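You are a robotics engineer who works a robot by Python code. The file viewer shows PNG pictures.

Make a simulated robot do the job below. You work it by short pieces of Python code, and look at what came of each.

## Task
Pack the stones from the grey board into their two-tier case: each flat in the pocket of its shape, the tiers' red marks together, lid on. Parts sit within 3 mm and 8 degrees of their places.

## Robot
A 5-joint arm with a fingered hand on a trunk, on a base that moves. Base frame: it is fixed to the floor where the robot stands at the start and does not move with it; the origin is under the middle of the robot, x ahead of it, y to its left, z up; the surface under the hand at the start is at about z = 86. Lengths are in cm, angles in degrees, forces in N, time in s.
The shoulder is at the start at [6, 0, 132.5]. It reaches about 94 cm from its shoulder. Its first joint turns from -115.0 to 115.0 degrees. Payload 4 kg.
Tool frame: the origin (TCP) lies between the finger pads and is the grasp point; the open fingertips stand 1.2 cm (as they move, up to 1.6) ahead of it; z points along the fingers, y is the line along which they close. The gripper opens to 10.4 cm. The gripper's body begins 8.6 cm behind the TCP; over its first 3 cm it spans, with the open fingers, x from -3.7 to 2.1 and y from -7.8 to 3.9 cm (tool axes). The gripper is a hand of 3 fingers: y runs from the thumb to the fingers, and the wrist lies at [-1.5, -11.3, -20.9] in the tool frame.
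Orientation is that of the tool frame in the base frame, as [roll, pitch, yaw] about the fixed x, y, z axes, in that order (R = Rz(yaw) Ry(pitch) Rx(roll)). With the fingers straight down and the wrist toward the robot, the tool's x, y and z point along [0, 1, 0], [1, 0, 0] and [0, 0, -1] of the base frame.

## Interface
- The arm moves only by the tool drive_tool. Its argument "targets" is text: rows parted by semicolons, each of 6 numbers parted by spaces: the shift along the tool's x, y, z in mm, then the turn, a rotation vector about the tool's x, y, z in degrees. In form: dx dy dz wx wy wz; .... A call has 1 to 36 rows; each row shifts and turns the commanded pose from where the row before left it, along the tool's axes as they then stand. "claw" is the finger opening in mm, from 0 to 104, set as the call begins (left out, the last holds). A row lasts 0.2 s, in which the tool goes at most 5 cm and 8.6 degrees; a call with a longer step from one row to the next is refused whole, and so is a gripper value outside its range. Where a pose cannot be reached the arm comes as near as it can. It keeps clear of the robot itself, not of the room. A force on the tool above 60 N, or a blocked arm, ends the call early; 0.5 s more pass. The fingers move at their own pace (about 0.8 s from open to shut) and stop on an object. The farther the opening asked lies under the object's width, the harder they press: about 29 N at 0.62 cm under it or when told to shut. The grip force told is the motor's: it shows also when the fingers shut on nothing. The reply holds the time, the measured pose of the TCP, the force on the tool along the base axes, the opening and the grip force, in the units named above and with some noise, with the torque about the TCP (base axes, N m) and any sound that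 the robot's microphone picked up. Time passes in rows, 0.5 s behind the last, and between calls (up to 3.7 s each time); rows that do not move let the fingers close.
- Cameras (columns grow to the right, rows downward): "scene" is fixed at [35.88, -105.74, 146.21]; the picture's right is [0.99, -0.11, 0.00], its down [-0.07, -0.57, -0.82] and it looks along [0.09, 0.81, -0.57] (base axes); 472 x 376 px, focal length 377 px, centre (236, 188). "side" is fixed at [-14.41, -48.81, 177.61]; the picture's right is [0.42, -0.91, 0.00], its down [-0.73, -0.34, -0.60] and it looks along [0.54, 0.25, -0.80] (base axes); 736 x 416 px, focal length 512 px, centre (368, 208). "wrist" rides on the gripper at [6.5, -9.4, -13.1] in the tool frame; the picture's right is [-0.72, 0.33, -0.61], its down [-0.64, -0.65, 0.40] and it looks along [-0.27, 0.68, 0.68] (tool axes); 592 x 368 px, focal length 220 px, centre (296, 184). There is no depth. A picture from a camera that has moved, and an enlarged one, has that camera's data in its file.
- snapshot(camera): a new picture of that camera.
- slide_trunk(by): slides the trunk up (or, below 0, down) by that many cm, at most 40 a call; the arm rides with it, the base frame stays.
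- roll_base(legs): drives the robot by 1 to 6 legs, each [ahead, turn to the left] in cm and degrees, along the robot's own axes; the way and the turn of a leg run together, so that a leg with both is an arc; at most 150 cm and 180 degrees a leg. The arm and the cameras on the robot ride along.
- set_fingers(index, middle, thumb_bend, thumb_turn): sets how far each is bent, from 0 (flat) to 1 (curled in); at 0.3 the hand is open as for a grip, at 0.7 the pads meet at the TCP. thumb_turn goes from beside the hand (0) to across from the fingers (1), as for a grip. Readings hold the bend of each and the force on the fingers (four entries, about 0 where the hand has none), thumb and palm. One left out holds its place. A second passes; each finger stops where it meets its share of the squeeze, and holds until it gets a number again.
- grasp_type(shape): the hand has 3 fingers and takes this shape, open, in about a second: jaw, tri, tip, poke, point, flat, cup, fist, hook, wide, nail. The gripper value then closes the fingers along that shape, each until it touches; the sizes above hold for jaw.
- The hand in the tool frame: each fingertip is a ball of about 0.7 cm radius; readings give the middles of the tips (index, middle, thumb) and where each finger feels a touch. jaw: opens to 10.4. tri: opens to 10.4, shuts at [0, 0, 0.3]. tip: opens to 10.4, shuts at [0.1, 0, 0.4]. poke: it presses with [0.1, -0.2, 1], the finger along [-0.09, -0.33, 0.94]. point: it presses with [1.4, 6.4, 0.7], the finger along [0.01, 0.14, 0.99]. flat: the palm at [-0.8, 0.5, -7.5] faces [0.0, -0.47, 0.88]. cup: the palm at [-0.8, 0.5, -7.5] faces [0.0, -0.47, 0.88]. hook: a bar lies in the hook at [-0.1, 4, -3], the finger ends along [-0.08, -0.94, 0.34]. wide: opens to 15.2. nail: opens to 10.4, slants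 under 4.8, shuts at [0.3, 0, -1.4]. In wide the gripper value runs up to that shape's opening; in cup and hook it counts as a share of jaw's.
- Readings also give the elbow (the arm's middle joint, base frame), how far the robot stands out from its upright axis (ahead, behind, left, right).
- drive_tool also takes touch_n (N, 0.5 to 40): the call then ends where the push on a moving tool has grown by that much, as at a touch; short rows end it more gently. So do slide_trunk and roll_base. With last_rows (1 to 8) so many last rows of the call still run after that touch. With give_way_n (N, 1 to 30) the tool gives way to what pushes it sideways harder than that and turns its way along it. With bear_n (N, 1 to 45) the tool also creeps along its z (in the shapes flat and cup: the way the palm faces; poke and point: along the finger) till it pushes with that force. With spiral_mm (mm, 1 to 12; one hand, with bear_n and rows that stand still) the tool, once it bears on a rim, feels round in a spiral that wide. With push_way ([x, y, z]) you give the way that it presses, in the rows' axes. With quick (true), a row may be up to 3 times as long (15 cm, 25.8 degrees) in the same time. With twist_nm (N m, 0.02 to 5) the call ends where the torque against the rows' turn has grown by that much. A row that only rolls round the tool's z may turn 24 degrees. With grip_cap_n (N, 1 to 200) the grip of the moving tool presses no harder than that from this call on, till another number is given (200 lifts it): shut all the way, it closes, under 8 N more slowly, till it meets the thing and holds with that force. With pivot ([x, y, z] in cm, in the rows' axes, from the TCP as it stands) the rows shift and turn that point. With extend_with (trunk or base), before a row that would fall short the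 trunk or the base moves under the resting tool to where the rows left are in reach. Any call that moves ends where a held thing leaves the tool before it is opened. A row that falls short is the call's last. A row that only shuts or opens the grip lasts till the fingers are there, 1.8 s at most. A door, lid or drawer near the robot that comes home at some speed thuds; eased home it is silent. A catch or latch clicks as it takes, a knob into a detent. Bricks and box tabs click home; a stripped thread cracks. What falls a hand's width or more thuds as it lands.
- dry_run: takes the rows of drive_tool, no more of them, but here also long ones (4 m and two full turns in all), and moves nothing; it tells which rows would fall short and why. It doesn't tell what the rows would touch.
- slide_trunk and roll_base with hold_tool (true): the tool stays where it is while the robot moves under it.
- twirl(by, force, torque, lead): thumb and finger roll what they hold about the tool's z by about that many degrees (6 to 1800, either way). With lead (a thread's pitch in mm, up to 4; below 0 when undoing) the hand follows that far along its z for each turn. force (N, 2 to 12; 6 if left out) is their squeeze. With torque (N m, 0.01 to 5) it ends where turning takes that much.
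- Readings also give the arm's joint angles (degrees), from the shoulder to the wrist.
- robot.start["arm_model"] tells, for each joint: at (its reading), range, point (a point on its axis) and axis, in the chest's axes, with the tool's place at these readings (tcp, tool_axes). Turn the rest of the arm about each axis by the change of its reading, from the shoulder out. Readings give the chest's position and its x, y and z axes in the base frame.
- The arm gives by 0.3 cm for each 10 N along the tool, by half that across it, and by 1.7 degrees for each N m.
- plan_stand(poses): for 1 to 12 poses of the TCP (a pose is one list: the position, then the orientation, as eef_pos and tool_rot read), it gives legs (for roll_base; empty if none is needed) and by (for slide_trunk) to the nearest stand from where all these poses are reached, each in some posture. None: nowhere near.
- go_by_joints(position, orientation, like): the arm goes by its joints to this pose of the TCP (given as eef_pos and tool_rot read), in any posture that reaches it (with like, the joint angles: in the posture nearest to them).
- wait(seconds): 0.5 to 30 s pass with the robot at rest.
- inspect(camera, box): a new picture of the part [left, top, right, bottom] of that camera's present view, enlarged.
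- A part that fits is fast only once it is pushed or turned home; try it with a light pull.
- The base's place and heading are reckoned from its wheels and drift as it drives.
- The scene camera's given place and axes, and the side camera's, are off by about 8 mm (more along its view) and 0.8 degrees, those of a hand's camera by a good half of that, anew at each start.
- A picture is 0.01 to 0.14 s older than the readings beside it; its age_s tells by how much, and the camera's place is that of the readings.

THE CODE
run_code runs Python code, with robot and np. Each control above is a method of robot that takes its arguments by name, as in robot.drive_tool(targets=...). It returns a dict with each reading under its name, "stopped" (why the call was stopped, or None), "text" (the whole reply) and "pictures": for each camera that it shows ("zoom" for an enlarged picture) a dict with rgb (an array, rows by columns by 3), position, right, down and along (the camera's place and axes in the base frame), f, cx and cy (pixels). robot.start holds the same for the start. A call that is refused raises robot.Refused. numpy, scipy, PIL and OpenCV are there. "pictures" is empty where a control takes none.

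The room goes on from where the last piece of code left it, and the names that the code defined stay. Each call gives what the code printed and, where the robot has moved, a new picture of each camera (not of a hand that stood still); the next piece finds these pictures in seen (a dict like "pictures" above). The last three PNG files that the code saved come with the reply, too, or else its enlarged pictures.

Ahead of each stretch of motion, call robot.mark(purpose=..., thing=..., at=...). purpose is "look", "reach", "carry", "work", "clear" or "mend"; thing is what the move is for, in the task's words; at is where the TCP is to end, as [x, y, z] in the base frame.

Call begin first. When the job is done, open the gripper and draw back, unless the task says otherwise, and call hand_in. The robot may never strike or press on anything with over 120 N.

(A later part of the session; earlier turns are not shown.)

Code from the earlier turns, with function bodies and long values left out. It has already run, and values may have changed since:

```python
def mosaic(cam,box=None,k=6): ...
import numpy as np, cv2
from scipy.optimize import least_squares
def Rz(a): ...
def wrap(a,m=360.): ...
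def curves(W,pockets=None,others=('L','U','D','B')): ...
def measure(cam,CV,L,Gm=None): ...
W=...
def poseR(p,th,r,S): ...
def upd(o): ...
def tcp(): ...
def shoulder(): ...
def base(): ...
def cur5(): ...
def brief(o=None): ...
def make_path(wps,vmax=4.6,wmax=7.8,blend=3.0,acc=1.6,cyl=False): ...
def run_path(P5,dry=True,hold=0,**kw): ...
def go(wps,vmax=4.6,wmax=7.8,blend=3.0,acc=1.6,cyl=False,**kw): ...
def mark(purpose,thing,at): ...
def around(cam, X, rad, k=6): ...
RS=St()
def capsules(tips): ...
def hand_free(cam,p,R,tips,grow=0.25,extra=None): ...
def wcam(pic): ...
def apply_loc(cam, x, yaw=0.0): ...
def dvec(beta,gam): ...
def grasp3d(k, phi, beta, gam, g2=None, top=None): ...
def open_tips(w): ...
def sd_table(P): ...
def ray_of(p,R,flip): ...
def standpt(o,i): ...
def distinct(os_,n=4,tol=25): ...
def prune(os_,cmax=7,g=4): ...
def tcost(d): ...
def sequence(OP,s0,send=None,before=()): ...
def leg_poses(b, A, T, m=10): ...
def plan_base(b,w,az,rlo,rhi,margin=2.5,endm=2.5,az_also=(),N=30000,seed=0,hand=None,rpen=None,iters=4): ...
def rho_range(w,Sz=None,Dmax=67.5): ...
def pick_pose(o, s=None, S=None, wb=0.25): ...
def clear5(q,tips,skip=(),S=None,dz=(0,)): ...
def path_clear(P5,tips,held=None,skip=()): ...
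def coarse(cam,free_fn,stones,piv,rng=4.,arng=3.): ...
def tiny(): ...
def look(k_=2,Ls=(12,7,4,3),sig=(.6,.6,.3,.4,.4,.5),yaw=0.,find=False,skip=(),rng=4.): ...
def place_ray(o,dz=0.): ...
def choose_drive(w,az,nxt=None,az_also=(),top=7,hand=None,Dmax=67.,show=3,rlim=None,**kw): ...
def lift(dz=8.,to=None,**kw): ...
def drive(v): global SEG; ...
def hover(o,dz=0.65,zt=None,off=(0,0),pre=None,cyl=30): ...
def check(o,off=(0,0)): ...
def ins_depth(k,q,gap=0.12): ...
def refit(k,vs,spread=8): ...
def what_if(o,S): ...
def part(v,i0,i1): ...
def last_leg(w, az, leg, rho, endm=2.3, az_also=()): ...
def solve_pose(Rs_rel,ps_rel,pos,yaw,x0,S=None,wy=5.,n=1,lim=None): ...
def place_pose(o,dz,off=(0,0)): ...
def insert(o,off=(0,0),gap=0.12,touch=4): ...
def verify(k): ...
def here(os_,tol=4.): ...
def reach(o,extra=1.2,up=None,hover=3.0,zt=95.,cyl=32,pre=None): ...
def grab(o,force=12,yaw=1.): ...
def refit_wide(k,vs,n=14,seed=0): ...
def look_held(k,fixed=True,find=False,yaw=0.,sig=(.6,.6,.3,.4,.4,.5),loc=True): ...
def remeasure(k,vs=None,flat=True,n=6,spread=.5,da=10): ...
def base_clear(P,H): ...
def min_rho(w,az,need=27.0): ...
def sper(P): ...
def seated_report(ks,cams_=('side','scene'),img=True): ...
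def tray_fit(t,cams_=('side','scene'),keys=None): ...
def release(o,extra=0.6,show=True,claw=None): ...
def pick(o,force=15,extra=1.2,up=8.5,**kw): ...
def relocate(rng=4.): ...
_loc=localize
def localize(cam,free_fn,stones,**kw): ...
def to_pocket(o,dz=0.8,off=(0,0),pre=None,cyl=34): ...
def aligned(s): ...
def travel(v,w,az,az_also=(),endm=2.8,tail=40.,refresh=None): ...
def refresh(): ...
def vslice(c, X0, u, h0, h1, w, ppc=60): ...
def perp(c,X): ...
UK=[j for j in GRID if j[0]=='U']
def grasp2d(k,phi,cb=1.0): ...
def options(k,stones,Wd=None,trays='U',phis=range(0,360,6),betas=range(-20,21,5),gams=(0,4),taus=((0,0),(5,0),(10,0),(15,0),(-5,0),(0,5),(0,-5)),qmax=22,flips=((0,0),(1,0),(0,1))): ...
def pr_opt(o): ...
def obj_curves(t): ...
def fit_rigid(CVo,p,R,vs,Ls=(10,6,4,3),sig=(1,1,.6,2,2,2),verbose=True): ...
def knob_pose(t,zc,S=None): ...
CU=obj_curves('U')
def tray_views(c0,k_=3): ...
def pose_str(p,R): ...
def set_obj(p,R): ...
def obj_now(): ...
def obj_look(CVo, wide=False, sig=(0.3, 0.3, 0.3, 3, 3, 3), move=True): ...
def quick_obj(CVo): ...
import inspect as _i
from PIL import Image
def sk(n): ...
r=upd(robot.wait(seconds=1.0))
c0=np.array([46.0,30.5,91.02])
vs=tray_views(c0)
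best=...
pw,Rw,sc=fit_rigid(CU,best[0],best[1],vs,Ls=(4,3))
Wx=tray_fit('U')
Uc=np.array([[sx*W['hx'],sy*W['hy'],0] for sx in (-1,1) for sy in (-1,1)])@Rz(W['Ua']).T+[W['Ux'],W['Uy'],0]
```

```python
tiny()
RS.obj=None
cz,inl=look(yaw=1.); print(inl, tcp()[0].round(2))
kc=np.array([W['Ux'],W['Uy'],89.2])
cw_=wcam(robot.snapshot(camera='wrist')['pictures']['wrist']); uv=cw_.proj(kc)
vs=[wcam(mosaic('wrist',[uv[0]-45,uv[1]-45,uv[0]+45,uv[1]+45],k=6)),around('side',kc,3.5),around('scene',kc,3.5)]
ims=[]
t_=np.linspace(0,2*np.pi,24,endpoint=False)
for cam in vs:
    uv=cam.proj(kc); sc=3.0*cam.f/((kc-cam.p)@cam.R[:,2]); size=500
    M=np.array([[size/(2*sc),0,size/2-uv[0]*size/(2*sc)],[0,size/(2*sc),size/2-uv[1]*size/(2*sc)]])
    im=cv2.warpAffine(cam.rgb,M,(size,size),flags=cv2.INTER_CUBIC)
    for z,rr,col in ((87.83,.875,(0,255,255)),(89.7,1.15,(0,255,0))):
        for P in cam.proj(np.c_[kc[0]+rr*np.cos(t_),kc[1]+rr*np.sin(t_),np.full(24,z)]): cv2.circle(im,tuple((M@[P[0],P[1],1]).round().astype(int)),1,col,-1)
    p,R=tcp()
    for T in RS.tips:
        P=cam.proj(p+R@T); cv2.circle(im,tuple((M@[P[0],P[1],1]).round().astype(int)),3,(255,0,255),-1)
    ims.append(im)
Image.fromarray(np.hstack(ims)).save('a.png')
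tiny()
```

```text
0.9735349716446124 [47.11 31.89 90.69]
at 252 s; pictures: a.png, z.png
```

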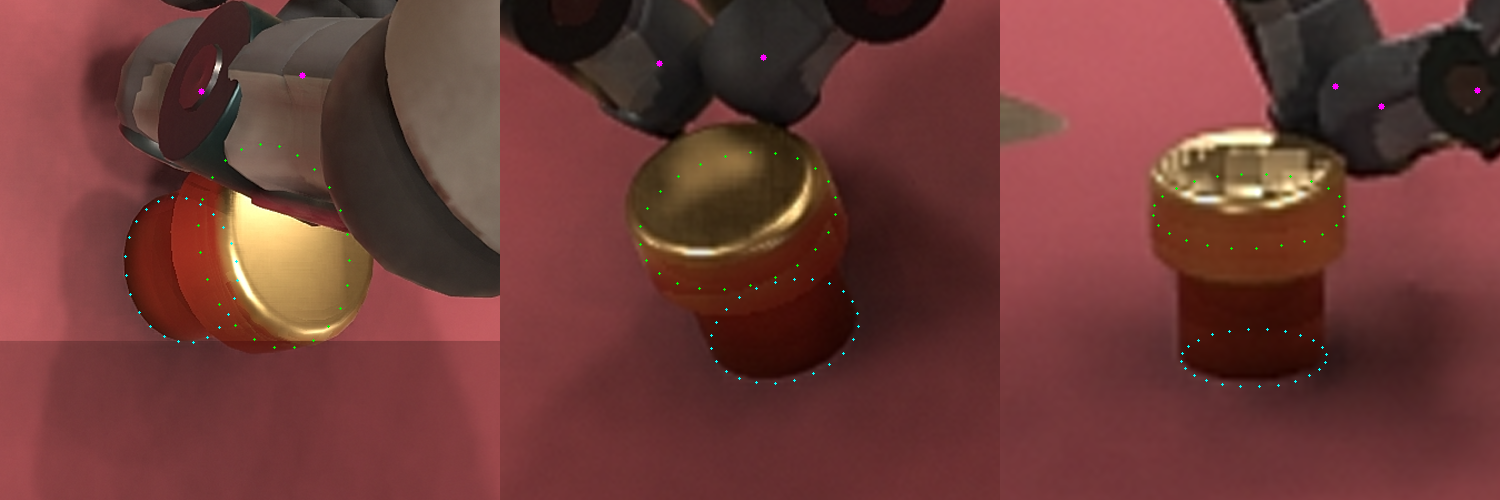

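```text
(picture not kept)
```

```python
tiny()
def knob_q(c,zball,kx=0.05,S=None,th=36.9,r=0.):
    S=shoulder() if S is None else S; t=np.array([c[0],c[1],zball]); p=t.copy()
    for _ in range(4): R=poseR(p,th,r,S)[0]; p=t-R@[kx,0,0.38]
    return np.r_[p,th,r]
q=knob_q([W['Ux'],W['Uy']],88.72); c=cur5(); print(q.round(2),c.round(2))
mark('mend','upper tier',q[:3])
a=c.copy(); a[2]+=0.9; a[:2]+=0.15*(c[:2]-q[:2])/np.linalg.norm(c[:2]-q[:2])
b=q.copy(); b[2]=c[2]+0.9; h=q.copy(); h[2]+=1.2
r=go([a,b,h],vmax=1.0,acc=0.5,blend=0.6,claw=34); RS.claw=34; brief(); print(RS.tips.tolist())
cz,inl=look(yaw=1.); W.update(tray_fit('U'))
q=knob_q([W['Ux'],W['Uy']],88.72); print('corr',(q-cur5()).round(2))
def show_knob(kc,zs=((87.83,.875),(89.7,1.15)),fn='a.png'):
    cw_=wcam(robot.snapshot(camera='wrist')['pictures']['wrist']); uv=cw_.proj(kc)
    vs=[wcam(mosaic('wrist',[uv[0]-55,uv[1]-55,uv[0]+55,uv[1]+55],k=5)),around('side',kc,4.2),around('scene',kc,4.2)]; ims=[]
    t_=np.linspace(0,2*np.pi,24,endpoint=False); p,R=tcp()
    for cam in vs:
        uv=cam.proj(kc); sc=3.8*cam.f/((kc-cam.p)@cam.R[:,2]); size=500
        M=np.array([[size/(2*sc),0,size/2-uv[0]*size/(2*sc)],[0,size/(2*sc),size/2-uv[1]*size/(2*sc)]])
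        im=cv2.warpAffine(cam.rgb,M,(size,size),flags=cv2.INTER_CUBIC)
        for (z,rr),col in zip(zs,((0,255,255),(0,255,0))):
            for P in cam.proj(np.c_[kc[0]+rr*np.cos(t_),kc[1]+rr*np.sin(t_),np.full(24,z)]): cv2.circle(im,tuple((M@[P[0],P[1],1]).round().astype(int)),1,col,-1)
        for T in RS.tips:
            P=cam.proj(p+R@T); cv2.circle(im,tuple((M@[P[0],P[1],1]).round().astype(int)),3,(255,0,255),-1)
        ims.append(im)
    Image.fromarray(np.hstack(ims)).save(fn)
show_knob(np.array([W['Ux'],W['Uy'],89.2])); tiny()
```

```text
[45.31 30.11 89.1  36.9   0.  ] [47.11 31.89 90.69 37.1  -0.17]
t 254.0 stop: None | tcp [45.36 30.19 90.38] th,r [36.8  0.2] yaw_y -25.2 F [0.1, -0.3, 0.8] w 3.32 grip 0.1 ff [0.0, 0.0, 0.0, 0.1, 0.0, 0.0] base [ 1.4 42.8 45. ] Sz 119.9
[[0.64, 2.46, 0.36], [-0.94, 2.51, 0.47], [0.02, -2.49, 0.26]]
tray U {'Ux': 0.0, 'Uy': 0.0, 'Ua': 0.0} inl 0.92
corr [ 0.02 -0.04 -1.21  0.1  -0.22]
at 254 s; pictures: scene, wrist, side, a.png, z.png
```

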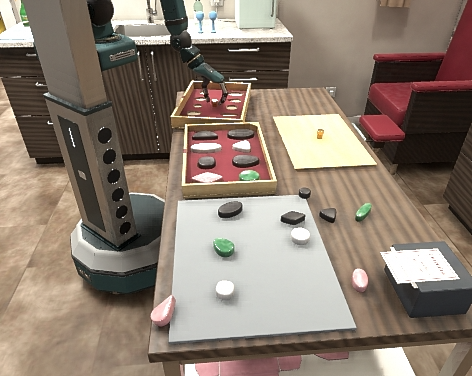

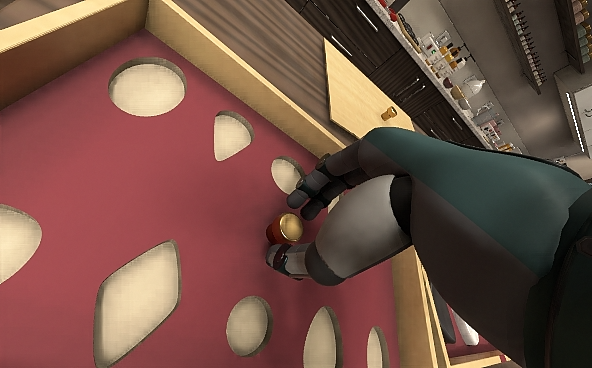

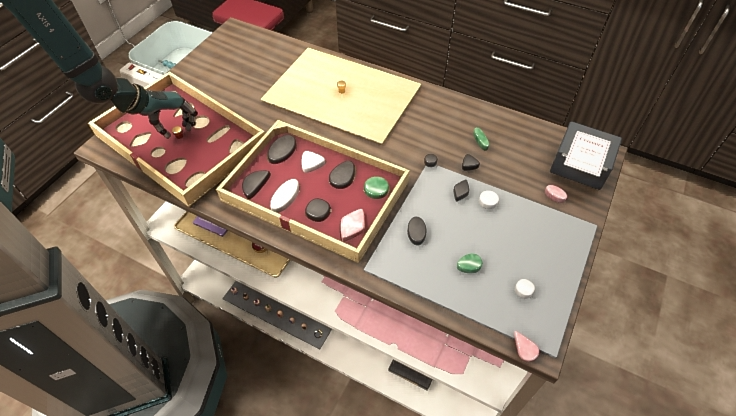

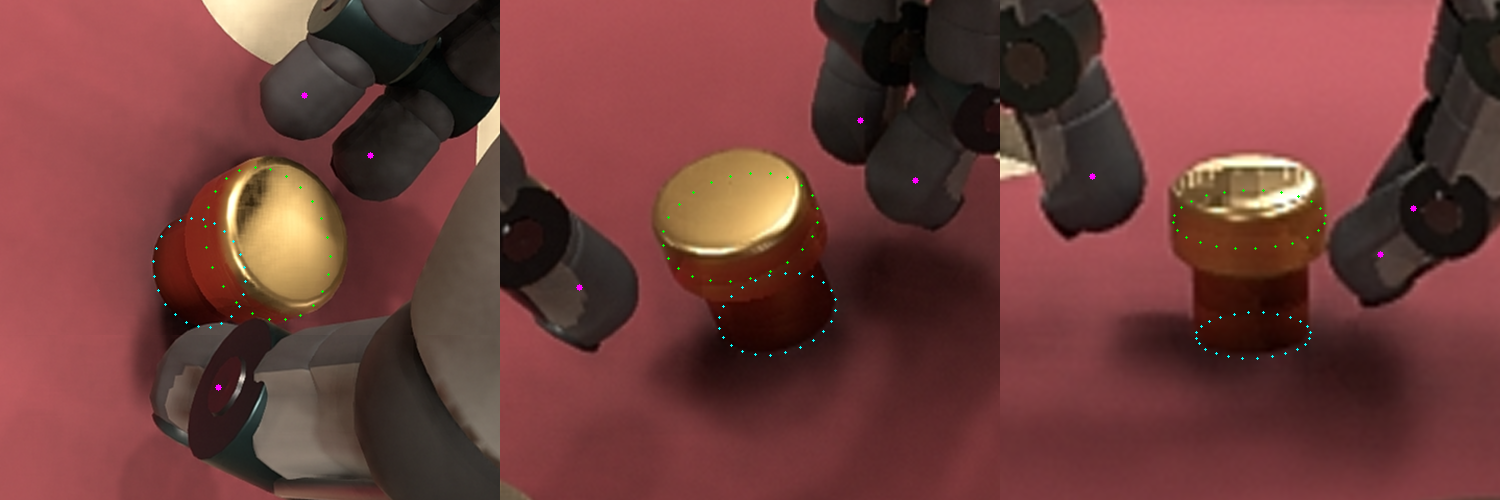

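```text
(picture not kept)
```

```python
tiny()
def circ(T):
    A=2*(T[1:,:2]-T[0,:2]); b=(T[1:,:2]**2).sum(1)-(T[0,:2]**2).sum(); c=np.linalg.solve(A,b); return np.r_[c,np.linalg.norm(T[0,:2]-c)].round(2)
q=knob_q([W['Ux'],W['Uy']],88.72,kx=0.1)
mark('reach','upper tier',q[:3])
r=go([q],vmax=0.7,acc=0.5); brief(); assert max(r['finger forces'])<1.5
r=upd(robot.drive_tool(targets='0 0 0 0 0 0; 0 0 0 0 0 0; 0 0 0 0 0 0',claw=0,grip_cap_n=22)); RS.claw=0; brief(); print(RS.tips.tolist(),r['touch'],r['bend'],circ(RS.tips))
set_obj(np.array([W['Ux'],W['Uy'],W['Uz']]),Rz(W['Ua'])); quick_obj(CU); print(RS.obj['p'].round(2))
show_knob(np.array([W['Ux'],W['Uy'],89.2])); tiny()
```

```text
t 255.1 stop: None | tcp [45.23 29.99 88.93] th,r [36.8 -0. ] yaw_y -25.2 F [0.0, -0.1, 1.5] w 3.33 grip 0.0 ff [0.0, 0.0, 0.0, 0.0, 1.3, 0.0] base [ 1.3 42.8 45. ] Sz 119.9
t 257.0 stop: None | tcp [45.21 29.98 88.88] th,r [36.9 -0. ] yaw_y -25.2 F [-1.4, -1.0, 0.2] w 1.19 grip 15.2 ff [13.7, 7.7, 0.0, 0.0, 18.2, 0.0] base [ 1.3 42.8 45. ] Sz 119.9
[[0.56, 1.23, 0.36], [-0.98, 0.61, 0.29], [0.07, -1.58, 0.24]] [[0.63, 0.96, 0.42], [-0.71, 0.47, 0.39], [0.1, -1.35, -0.04]] [0.67, 0.7, 0.63, 1.0] [ 0.22 -0.16  1.43]
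t 257.0 p [45.24 30.12 90.85] tilt [-0.18 -0.06] yaw-to-lower -11.03 537 [13.7, 7.7, 0.0, 0.0, 18.2, 0.0] [ 0.56 -0.98  0.07]
[ 0.13 -0.04 -1.96]
at 257 s; pictures: scene, wrist, side, a.png, z.png
```

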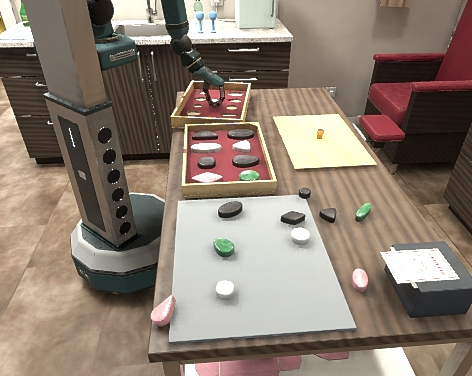

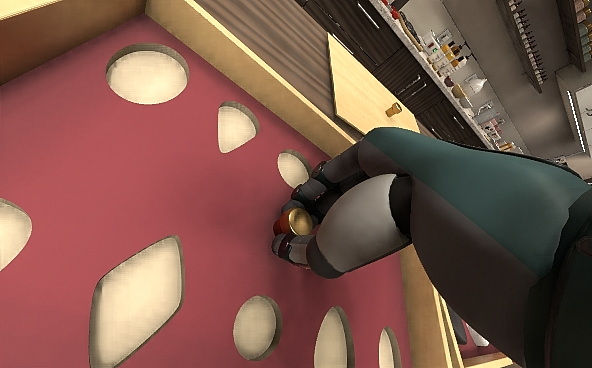

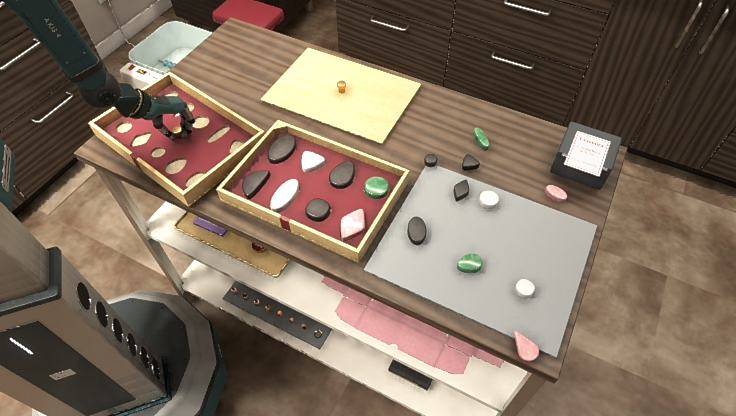

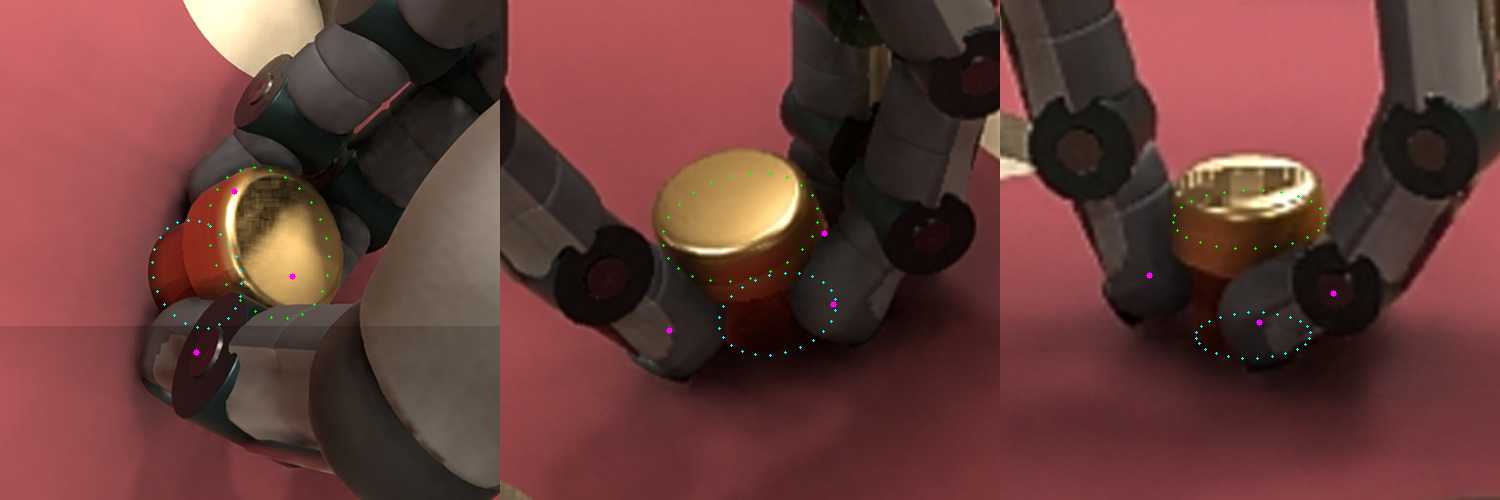

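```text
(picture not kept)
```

```python
tiny()
mark('carry','upper tier',[45.6,-7.3,92.5])
c=cur5(); q=c.copy(); q[2]+=1.2; q[1]+=0.3; a=c.copy(); a[2]+=0.6
r=go([a,q],vmax=0.5,acc=0.4,blend=.3); brief(); print(RS.tips.tolist(),r['bend'],r['moment'],circ(RS.tips)); quick_obj(CU)
for i in range(2):
    r=upd(robot.wait(seconds=0.7)); print(RS.tips.tolist(),r['bend'],r['grip_force'],r['mean force'],circ(RS.tips)); quick_obj(CU)
tiny()
```

```text
t 258.1 stop: None | tcp [45.33 30.28 90.24] th,r [36.8 -0.2] yaw_y -24.7 F [-0.4, -0.7, -6.2] w 0.88 grip 22.4 ff [15.3, 6.9, 0.1, 0.0, 22.1, 0.0] base [ 1.3 42.8 45. ] Sz 119.9
[[0.71, 1.19, 0.47], [-1.06, 0.51, 0.3], [0.01, -1.51, 0.21]] [0.66, 0.71, 0.63, 1.0] [0.04, 0.0, 0.01] [ 0.2  -0.12  1.4 ]
t 258.1 p [45.47 30.48 92.18] tilt [-1.08  1.54] yaw-to-lower -6.16 530 [15.3, 6.9, 0.1, 0.0, 22.1, 0.0] [ 0.71 -1.06  0.01]
[[0.71, 1.19, 0.47], [-1.06, 0.51, 0.3], [0.01, -1.51, 0.21]] [0.66, 0.71, 0.63, 1.0] 21.8 [0.08, -0.36, -6.19] [ 0.2  -0.12  1.4 ]
t 258.8 p [45.49 30.45 92.17] tilt [-1.1   1.57] yaw-to-lower -7.26 534 [15.6, 6.8, 0.0, 0.0, 22.4, 0.1] [ 0.71 -1.06  0.01]
[[0.71, 1.19, 0.47], [-1.06, 0.51, 0.3], [0.01, -1.51, 0.21]] [0.66, 0.71, 0.64, 1.0] 22.0 [0.42, -0.1, -6.17] [ 0.2  -0.12  1.4 ]
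t 259.5 p [45.53 30.43 92.16] tilt [-1.11  1.67] yaw-to-lower -7.50 536 [16.7, 5.0, 0.0, 0.1, 22.5, 0.0] [ 0.71 -1.06  0.01]
at 260 s; pictures: scene, wrist, side, z.png
```

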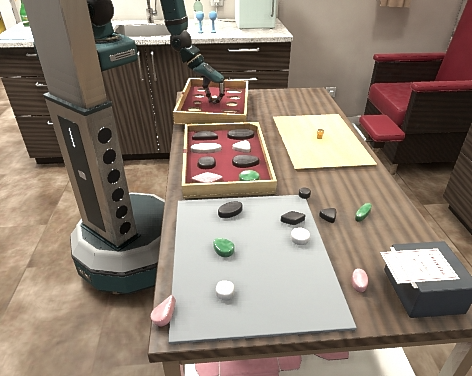

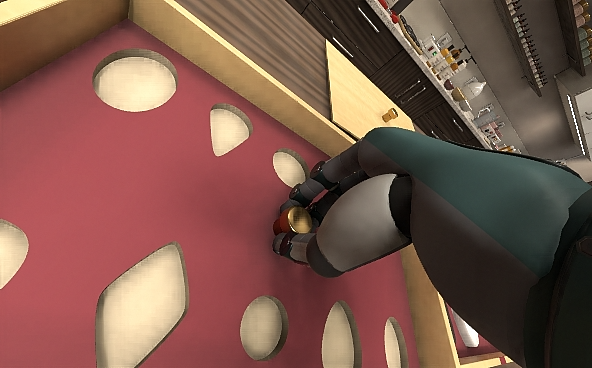

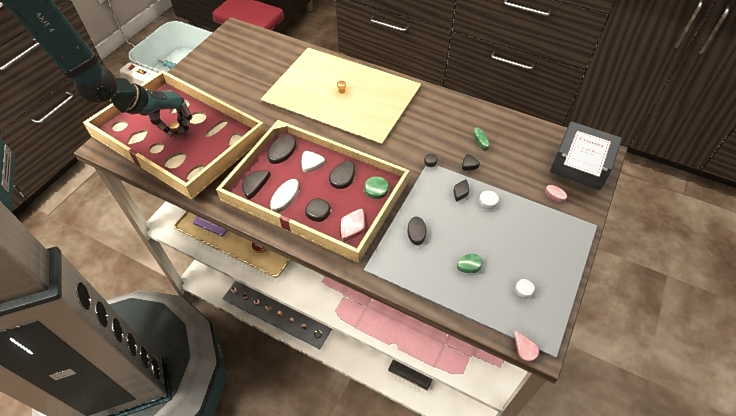

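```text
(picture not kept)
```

```python
tiny()
def obj_ray(target_p,target_a):
    R=Rz(target_a)@RS.obj['R'].T; p=np.array(target_p)-R@RS.obj['p']
    return p,R
def obj_az(target_a):
    # arm azimuth at which the held thing has the wanted yaw, with the present th and r
    p,R=obj_now(); c=cur5(); S=shoulder(); v=c[:2]-S[:2]
    return np.degrees(np.arctan2(v[1],v[0]))+wrap(target_a-np.degrees(np.arctan2(R[1,0],R[0,0])))
az=obj_az(W['La']); w=np.array([W['Lx'],W['Ly'],94.]); print(az)
b=base(); S=shoulder(); out=[]
rs=np.random.RandomState(0)
def evalp(x,ret=False):
    legs=x.reshape(-1,2); P,H=leg_poses(b,legs[None,:,0],legs[None,:,1],12); P=P[0];H=H[0]
    Sh=P+6*np.c_[np.cos(np.radians(H)),np.sin(np.radians(H))]; d=w[:2]-Sh[-1]; rho=np.linalg.norm(d); a=np.degrees(np.arctan2(d[1],d[0]))
    rel=wrap(a-H[-1]); T=Sh+rho*np.c_[np.cos(np.radians(H+rel)),np.sin(np.radians(H+rel))]
    cl=base_clear(P,H)
    if ret: return dict(legs=legs,end=np.r_[P[-1],H[-1]],minclear=cl.min(),rho=rho,rel=rel,T=T,a=a)
    return np.r_[(a-az)*3,max(0,abs(rel)-104),3*np.maximum(0,2.6-cl[3:]),np.maximum(0,38-T[:,0])*.3,max(0,rho-62),np.sqrt(np.abs(legs).sum()*.02)]
for x0 in ([-42,44],[-15,50,-30,-10],[-5,45,-38,0],[-25,60,-20,-20]):
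    so=least_squares(evalp,np.array(x0,float)); v=evalp(so.x,True)
    print(v['legs'].round(1).tolist(),v['end'].round(1),'rho %.1f rel %.1f az %.1f clear %.1f'%(v['rho'],v['rel'],v['a'],v['minclear']),v['T'][::4].round(0).tolist()); out.append(v)
```

```text
-15.342007336076431
[[-44.0, 43.9]] [-15.4   3.2  89. ] rho 63.1 rel -104.3 az -15.3 clear 3.9 [[38.0, -7.0], [41.0, -8.0], [44.0, -8.0]]
[[-18.7, 26.8], [-25.0, 0.0]] [-16.2   3.3  71.8] rho 62.0 rel -87.1 az -15.3 clear 3.0 [[52.0, 6.0], [53.0, 10.0], [53.0, 14.0], [53.0, 14.0], [50.0, 6.0], [47.0, -2.0]]
[[-15.2, 25.2], [-28.4, 0.0]] [-16.3   3.3  70.2] rho 62.0 rel -85.6 az -15.3 clear 2.8 [[53.0, 8.0], [54.0, 12.0], [55.0, 16.0], [54.0, 17.0], [51.0, 8.0], [48.0, -1.0]]
[[-16.8, 25.9], [-26.8, 0.0]] [-16.2   3.3  70.9] rho 62.0 rel -86.3 az -15.3 clear 2.9 [[53.0, 7.0], [54.0, 11.0], [54.0, 15.0], [54.0, 16.0], [51.0, 7.0], [48.0, -1.0]]
at 260 s; pictures: z.png
```

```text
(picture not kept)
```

```python
tiny()
v=out[0]; c=cur5(); up=c.copy(); up[2]=96.6; e=np.r_[v['T'][0],96.6,36.9,0]
mark('carry','upper tier',[45.5,-7.4,92.5])
P5=make_path([up,e],vmax=3.0,wmax=3.5,blend=1.8,acc=0.7); print(len(P5))
r=run_path(P5); brief(); print(RS.tips.tolist(),r['bend'],r['moment'],circ(RS.tips)); quick_obj(CU)
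az=obj_az(W['La']); print('az',az)
tiny()
```

```text
19
t 264.0 stop: None | tcp [38.55 -7.36 96.58] th,r [37.  -0.5] yaw_y -59.7 F [-0.3, 0.6, -6.4] w 0.74 grip 22.0 ff [28.5, 8.3, 0.1, 0.1, 29.0, 0.1] base [ 1.4 42.7 45. ] Sz 119.9
[[0.51, 1.38, 0.48], [-1.22, 0.39, 0.34], [-0.31, -1.2, 0.08]] [0.64, 0.71, 0.64, 1.0] [0.04, -0.01, 0.1] [0.1  0.09 1.35]
t 264.0 p [38.93 -7.54 98.55] tilt [0.95 2.99] yaw-to-lower -29.07 541 [28.5, 8.3, 0.1, 0.1, 29.0, 0.1] [ 0.51 -1.22 -0.31]
az -29.67588769475553
at 264 s; pictures: scene, wrist, side, z.png
```

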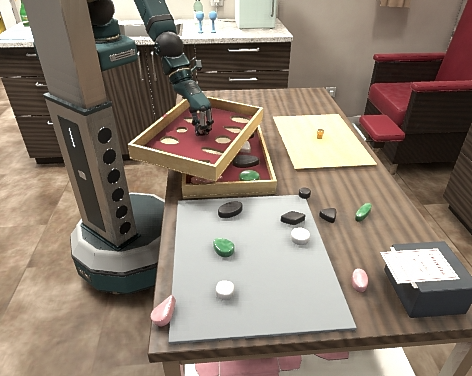

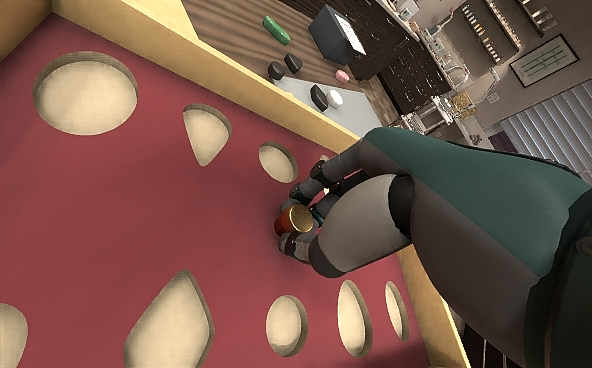

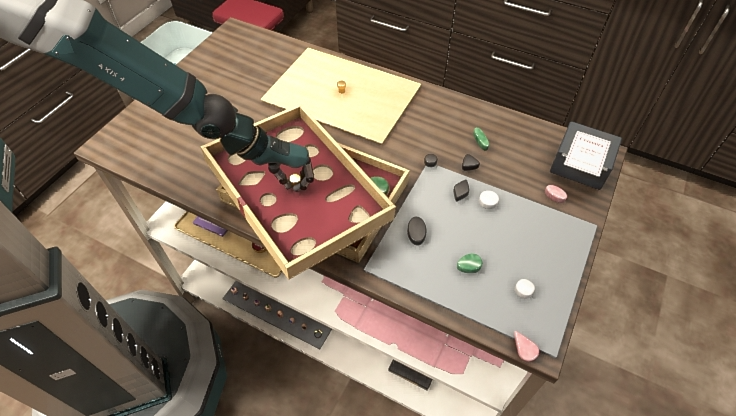

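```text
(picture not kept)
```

```python
tiny()
s=robot.snapshot(camera='wrist'); print(s['text'])
quick_obj(CU)
pw,Rw=obj_look(CU,wide=False); print(RS.obj['p'].round(2))
p,R=obj_now(); kc=p+R@[0,0,-1.8]
show_knob(kc,zs=((kc[2]-1.38,.875),(kc[2]+.5,1.15))); tiny()
```

```text
taken
t 264.0 p [38.93 -7.54 98.55] tilt [0.95 2.98] yaw-to-lower -29.07 542 [28.5, 8.3, 0.1, 0.1, 29.0, 0.1] [ 0.51 -1.22 -0.31]
rigid [ 0. -0.  0.  0.  0. -0.] [(551, 0.98)]
in-hand change [ 0.   -0.   -0.02] [ 0.    0.04 -0.  ]
rigid [ 0.  0. -0.  0.  0.  0.] [(877, 0.99), (827, 0.98)]
world - wrist [0.08 0.13 0.12] [ 0.77 -1.1   2.4 ]
p [39.01 -7.4  98.69] tilt [1.91 2.16] yaw-to-lower -26.64
in-hand change [-0. -0.  0.] [ 0.79 -1.08  0.  ]
base [-0.6 41.2 47.4] clear 3.8
[ 0.23  0.34 -1.99]
at 264 s; pictures: a.png, z.png
```

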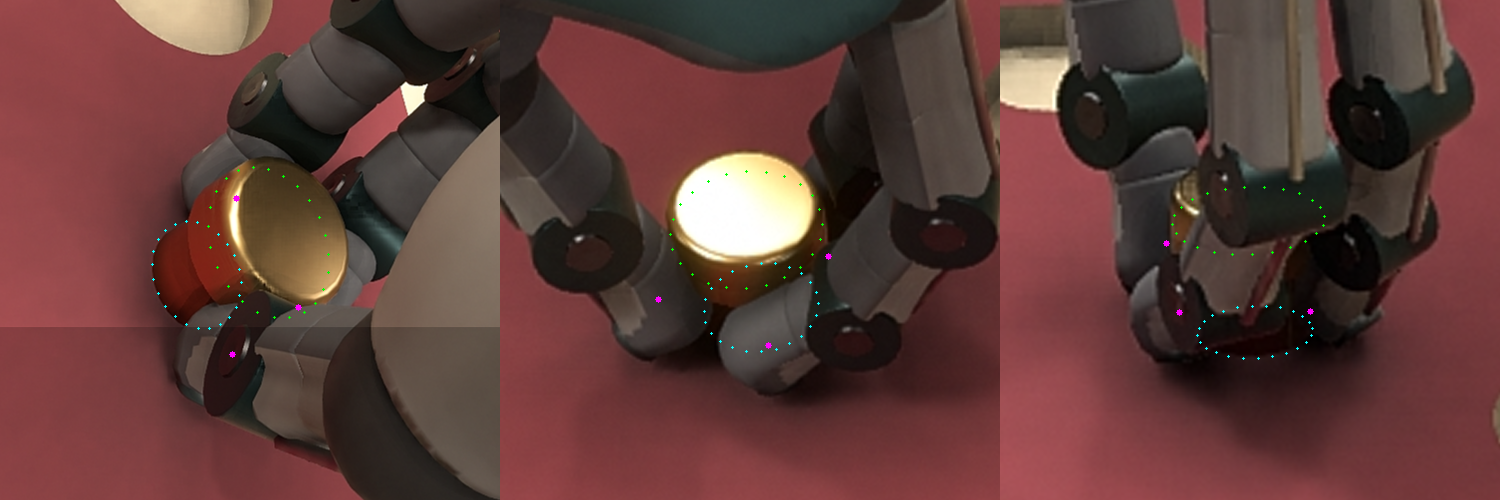

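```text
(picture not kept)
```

```python
tiny()
RS.ea-=2.4; RS.et=np.array([38.55,-7.36,96.58])-Rz(RS.ea)@RS.pr; print(base())
for i in range(2):
    r=upd(robot.wait(seconds=0.5)); print(RS.tips.tolist(),r['bend'],r['grip_force'],r['mean force'],r['moment'],circ(RS.tips))
    p,R=obj_now(); cz=wcam(robot.snapshot(camera='wrist')['pictures']['wrist']); best=None
    for d in range(-18,19,3):
        t=fit_rigid(CU,p,Rz(d)@R,[cz],Ls=(12,7,4,3),sig=(.3,.3,.3,3,3,3),verbose=False)
        if best is None or t[2]>best[2]: best=t
    set_obj(best[0],best[1]); print(r['time_s'],pose_str(best[0],best[1]),best[2],r['finger forces'])
pw,Rw=obj_look(CU,move=False)
tiny()
```

```text
[ 1.35 42.73 45.03]
[[0.48, 1.35, 0.39], [-1.06, 0.21, 0.24], [0.73, -1.26, 0.19]] [0.65, 0.71, 0.64, 0.98] 21.8 [-0.16, -0.1, -6.39] [-0.05, 0.07, -0.09] [0.28 0.01 1.35]
in-hand change [ 0.9  -0.02  0.04] [ -1.73   2.57 -28.45]
264.5 p [39.69 -7.3  98.58] tilt [0.1  3.74] yaw-to-lower -57.65 529.65 [22.8, 0.1, 0.1, 0.0, 26.1, 0.0]
[[0.48, 1.35, 0.39], [-1.02, -0.09, -0.03], [0.24, -1.22, 0.23]] [0.65, 0.73, 0.64, 1.0] 21.6 [-0.18, 0.11, -5.78] [-0.01, 0.04, -0.1] [0.26 0.07 1.29]
in-hand change [-0.06 -0.12  0.01] [-1.54  3.11 12.29]
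265.0 p [39.58 -7.22 98.57] tilt [-3.22  5.7 ] yaw-to-lower -45.31 559.0 [20.4, 0.0, 0.0, 0.1, 29.2, 0.0]
rigid [-0. -0.  0. -0. -0.  0.] [(572, 0.95)]
in-hand change [ 0.   -0.   -0.01] [ 0.05  0.03 -0.02]
rigid [-0. -0.  0. -0. -0. -0.] [(827, 0.98), (769, 0.96)]
world - wrist [-0.09  0.19  0.08] [-0.55  0.5  -2.04]
p [39.49 -7.02 98.66] tilt [-3.82  6.08] yaw-to-lower -47.38
at 265 s; pictures: scene, wrist, side, z.png
```

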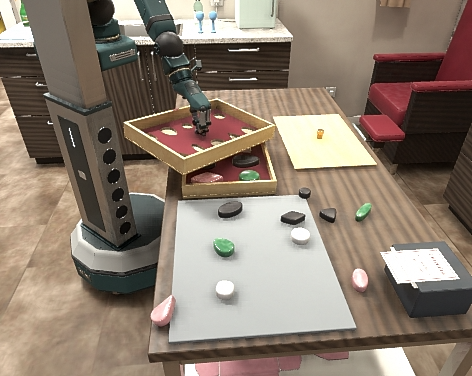

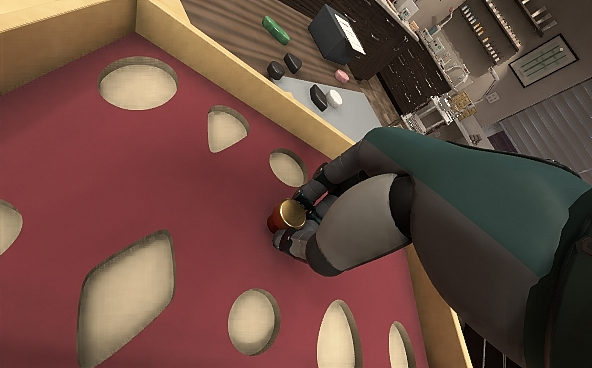

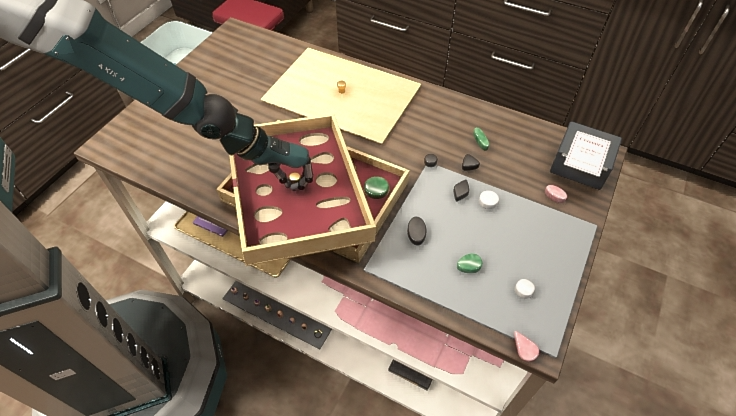

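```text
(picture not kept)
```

```python
tiny()
c=cur5(); print(c, RS.obj['p'])
P5=np.array([c+[2.0,-0.1,-0.9,0,0],c+[4.0,-0.25,-2.1,0,0],c+[4.8,-0.3,-2.9,0,0],c+[5.0,-0.3,-3.2,0,0]])
mark('mend','upper tier',P5[-1,:3])
r=run_path(P5); brief(); print(RS.tips.tolist(),r['bend'],r['moment'],r['touch'],r['text'][-300:])
tiny()
```

```text
[38.55 -7.58 96.64 37.   -0.58] [ 1.06  0.2  -1.95]
t 265.9 stop: stopped in row 3: the held thing left the tool; the commanded pose is now the measured one | tcp [41.35 -7.67 95.55] th,r [37.4  0.1] yaw_y -58.1 F [0.2, 0.3, -0.2] w 0.0 grip 13.9 ff [0.0, 0.0, 0.1, 0.0, 0.0, 0.0] base [ 1.1 42.9 45. ] Sz 119.8
Traceback (most recent call last):
  File "code114", line 5, in <module>
    r=run_path(P5); brief(); print(RS.tips.tolist(),r['bend'],r['moment'],r['touch'],r['text'][-300:])
                                                                          ~^^^^^^^^^
KeyError: 'touch'
at 266 s; pictures: scene, wrist, side, z.png
```

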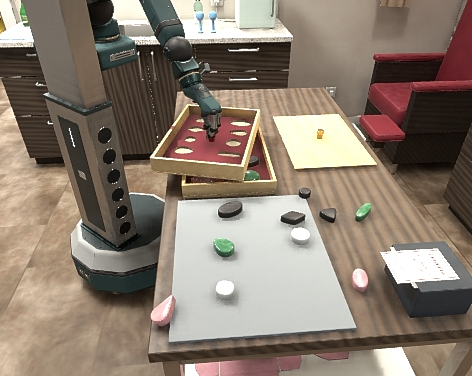

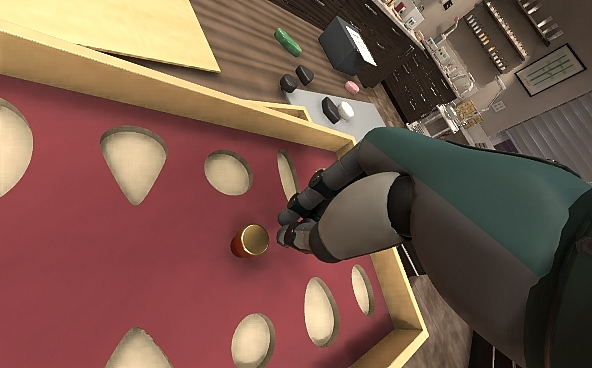

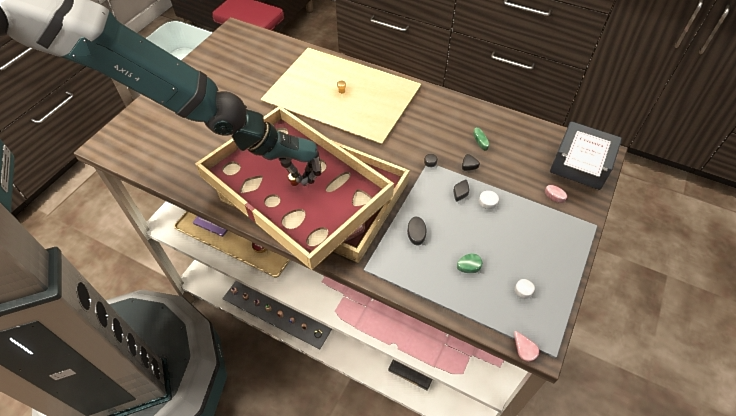

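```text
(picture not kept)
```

```python
tiny()
RS.obj=None
def fit_U(c0,yaws,ds=([0,0],),tiltsig=2,vs=None):
    vs=vs or tray_views(np.array(c0)); best=None
    for a in yaws:
        for d in ds:
            t=fit_rigid(CU,np.array(c0)+[d[0],d[1],0],Rz(W['La']+a),vs,Ls=(22,14,8,5,3),sig=(1,1,.4,tiltsig,tiltsig,3),verbose=False)
            if best is None or t[2]>best[2]: best=t
    pw,Rw,sc=fit_rigid(CU,best[0],best[1],vs,Ls=(4,3)); print(pose_str(pw,Rw),'rel',((pw-[W['Lx'],W['Ly'],94.52])@Rz(W['La'])).round(2),round(sc)); return pw,Rw,vs
pw,Rw,vs=fit_U([42.,-5.5,95.2],(-9,-13,-17,-21),([0,0],[1.5,0],[0,1.5],[-1.5,0],[0,-1.5]))
Image.fromarray(vs[0].rgb).save('a.png'); Image.fromarray(vs[1].rgb).save('b.png')
tiny()
```

```text
rigid [-0. -0.  0.  0.  0. -0.] [(807, 1.0), (900, 0.98)]
p [41.73 -4.94 95.22] tilt [0.   0.16] yaw-to-lower -14.53 rel [-3.9   2.34  0.7 ] 1689
at 266 s; pictures: a.png, b.png, z.png
```

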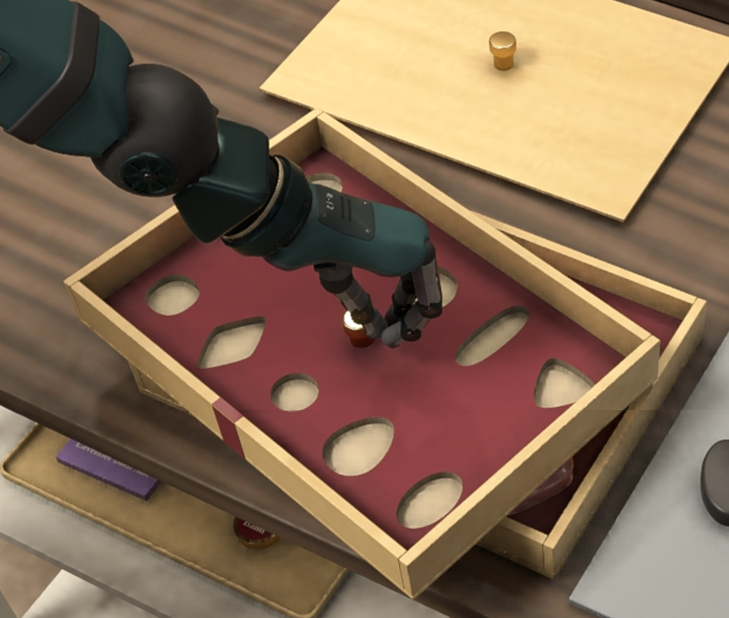

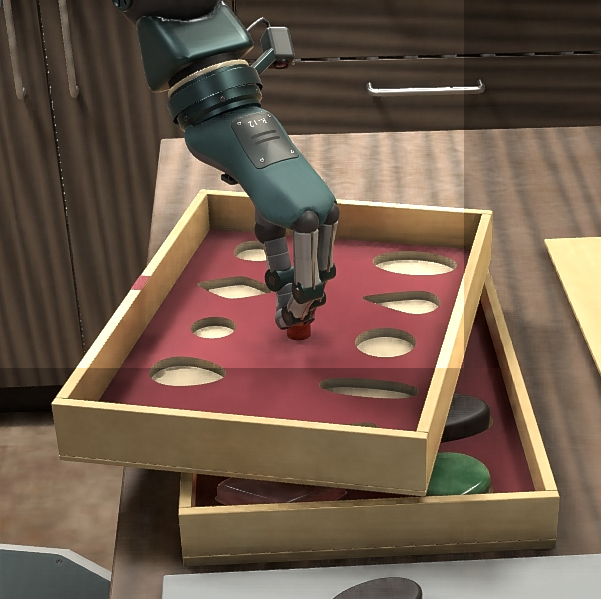

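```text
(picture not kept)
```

```python
tiny()
def box_mask(cam,p,R,grow=0.3):
    X=np.array([[sx*(W['hx']+grow),sy*(W['hy']+grow),z] for sx in (-1,1) for sy in (-1,1) for z in (grow,-4.35)])@R.T+p
    hull=cv2.convexHull(cam.proj(X).astype(np.float32))
    return lambda uv: np.array([cv2.pointPolygonTest(hull,(float(u),float(v)),False)<0 for u,v in uv],bool)
def fit_L(pu,Ru,vs):
    # lower tier from its parts that the upper one leaves in sight: rim and foot
    p,R=tcp(); x=np.array([W['Lx'],W['Ly'],W['La']]); ms=[(box_mask(c,pu,Ru),hand_free(c,p,R,RS.tips)) for c in vs]
    def cv(x): return curves(dict(W,Lx=x[0],Ly=x[1],La=x[2]),[],('L',))
    for L in (10,5,3):
        ME=[{kk:tuple(a[m0(v[1])&m1(v[1])] for a in v) for kk,v in measure(c,cv(x),L).items() if len(v[0])} for c,(m0,m1) in zip(vs,ms)]
        def r(x):
            C=cv(x); e=np.concatenate([((c.proj(C[n][0][i])-uv)*nn).sum(1) for c,M in zip(vs,ME) for n,(i,uv,nn) in M.items() if len(i)])/max(.5,L/6)
            return np.sign(e)*np.sqrt(np.log1p(e**2))
        so=least_squares(r,x); x=so.x
    print('lower moved',(x-[W['Lx'],W['Ly'],W['La']]).round(2),len(so.fun),'inl %.2f'%np.mean(np.abs(so.fun)<1)); return x
fit_L(pw,Rw,vs)
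W.update(Ux=pw[0],Uy=pw[1],Ua=np.degrees(np.arctan2(Rw[1,0],Rw[0,0])),Uz=pw[2],Uin=pw[2]-3.19)
cw_=wcam(mosaic('wrist',[0,0,400,368],k=2)); p,R=tcp()
x,inl=localize(cw_,hand_free(cw_,p,R,RS.tips),[],Ls=(24,14,7,4,3),sig=(1,1,.3,.4,.4,1.),piv=p,pockets=UK,others=('U',)); print(x,inl,base())
```

```text
lower moved [ 0.01  0.01 -0.01] 196 inl 0.94
[-0.04  0.18  0.11  0.04 -0.2  -0.03] 0.9559748427672956 [ 1.12 42.89 45.03]
at 266 s; pictures: z.png
```

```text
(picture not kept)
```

```python
tiny()
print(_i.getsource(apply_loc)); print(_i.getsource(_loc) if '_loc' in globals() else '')
print([ (np.round(a,1).tolist(),np.round(b,1).tolist(),r) for a,b,r in capsules(open_tips(10.))])
import dis
dis.dis(look)
```

```text
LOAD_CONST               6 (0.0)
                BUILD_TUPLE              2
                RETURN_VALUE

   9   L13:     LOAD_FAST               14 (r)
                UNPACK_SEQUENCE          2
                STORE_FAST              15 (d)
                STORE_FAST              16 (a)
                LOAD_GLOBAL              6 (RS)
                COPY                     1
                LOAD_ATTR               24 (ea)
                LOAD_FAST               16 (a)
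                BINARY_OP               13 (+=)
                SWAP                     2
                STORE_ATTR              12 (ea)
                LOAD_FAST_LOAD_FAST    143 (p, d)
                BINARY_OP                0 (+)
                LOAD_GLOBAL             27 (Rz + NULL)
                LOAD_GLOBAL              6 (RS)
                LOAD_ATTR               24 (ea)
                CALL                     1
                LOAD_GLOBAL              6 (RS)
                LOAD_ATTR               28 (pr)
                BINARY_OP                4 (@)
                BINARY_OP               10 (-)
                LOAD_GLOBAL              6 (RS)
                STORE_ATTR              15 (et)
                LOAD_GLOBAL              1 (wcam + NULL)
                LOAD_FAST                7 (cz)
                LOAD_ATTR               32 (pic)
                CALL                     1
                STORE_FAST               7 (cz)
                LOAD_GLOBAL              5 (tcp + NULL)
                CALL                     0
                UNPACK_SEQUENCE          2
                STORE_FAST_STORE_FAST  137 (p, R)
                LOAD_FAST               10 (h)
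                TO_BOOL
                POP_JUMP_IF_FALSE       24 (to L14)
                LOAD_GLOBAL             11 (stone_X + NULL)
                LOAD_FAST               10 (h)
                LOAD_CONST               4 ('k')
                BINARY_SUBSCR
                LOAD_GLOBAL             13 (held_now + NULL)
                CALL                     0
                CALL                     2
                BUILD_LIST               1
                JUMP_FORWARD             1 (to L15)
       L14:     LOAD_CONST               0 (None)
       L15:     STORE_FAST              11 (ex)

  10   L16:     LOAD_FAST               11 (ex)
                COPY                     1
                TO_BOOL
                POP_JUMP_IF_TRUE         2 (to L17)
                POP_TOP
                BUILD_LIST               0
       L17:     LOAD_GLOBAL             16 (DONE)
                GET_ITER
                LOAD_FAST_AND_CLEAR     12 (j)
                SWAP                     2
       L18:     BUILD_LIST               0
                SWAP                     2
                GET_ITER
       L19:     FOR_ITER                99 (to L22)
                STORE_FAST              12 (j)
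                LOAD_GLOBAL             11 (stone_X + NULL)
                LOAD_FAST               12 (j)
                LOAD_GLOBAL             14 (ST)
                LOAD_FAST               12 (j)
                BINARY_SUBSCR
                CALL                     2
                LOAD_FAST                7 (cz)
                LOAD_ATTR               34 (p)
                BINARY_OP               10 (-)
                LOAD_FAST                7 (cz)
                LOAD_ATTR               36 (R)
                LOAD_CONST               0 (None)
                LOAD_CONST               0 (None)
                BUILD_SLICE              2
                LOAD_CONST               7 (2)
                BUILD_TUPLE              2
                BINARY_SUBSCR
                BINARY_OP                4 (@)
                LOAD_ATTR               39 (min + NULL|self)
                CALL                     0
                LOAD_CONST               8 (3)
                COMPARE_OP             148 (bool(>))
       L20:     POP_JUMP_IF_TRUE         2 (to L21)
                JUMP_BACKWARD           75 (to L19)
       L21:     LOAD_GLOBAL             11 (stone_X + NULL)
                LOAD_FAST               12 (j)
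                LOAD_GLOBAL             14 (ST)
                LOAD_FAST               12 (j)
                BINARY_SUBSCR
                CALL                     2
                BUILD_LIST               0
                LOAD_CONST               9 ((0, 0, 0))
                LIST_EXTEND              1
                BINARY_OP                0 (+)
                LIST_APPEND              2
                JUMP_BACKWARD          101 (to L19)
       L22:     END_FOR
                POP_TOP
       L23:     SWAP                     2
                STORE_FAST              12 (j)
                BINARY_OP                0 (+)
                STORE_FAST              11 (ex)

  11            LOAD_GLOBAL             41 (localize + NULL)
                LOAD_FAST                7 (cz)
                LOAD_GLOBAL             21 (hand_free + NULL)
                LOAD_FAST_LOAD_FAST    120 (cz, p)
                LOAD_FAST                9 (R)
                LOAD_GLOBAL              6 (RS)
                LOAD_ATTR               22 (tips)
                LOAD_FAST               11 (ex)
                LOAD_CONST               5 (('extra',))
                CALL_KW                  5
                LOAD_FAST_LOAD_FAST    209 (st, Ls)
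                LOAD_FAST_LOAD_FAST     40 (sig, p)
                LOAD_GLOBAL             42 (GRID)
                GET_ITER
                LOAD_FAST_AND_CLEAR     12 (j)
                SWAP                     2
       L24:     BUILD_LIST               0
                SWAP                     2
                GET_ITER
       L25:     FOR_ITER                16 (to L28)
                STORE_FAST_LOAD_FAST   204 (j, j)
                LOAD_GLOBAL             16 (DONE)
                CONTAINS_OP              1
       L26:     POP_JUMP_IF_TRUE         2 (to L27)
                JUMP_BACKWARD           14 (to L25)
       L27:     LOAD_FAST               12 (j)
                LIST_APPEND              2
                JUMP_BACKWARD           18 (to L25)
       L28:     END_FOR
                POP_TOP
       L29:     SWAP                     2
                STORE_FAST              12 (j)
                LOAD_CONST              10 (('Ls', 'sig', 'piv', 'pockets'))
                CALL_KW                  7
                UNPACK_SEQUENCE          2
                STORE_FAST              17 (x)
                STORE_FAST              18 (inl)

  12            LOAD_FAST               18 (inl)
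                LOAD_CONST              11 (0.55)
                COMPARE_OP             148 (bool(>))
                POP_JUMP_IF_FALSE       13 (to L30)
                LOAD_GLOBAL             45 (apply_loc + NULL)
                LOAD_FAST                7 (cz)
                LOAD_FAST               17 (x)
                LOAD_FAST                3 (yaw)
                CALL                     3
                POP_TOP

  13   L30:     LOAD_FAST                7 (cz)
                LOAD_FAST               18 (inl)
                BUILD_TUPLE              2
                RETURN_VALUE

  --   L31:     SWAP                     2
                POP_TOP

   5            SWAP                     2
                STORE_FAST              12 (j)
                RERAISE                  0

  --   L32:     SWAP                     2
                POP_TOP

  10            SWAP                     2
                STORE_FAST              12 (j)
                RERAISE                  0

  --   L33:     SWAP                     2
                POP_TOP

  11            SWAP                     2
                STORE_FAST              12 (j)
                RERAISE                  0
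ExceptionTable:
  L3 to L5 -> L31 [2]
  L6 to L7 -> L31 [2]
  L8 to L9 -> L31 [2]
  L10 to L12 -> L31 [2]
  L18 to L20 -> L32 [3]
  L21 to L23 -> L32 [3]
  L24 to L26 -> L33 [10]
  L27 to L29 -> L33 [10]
at 266 s; pictures: z.png
```

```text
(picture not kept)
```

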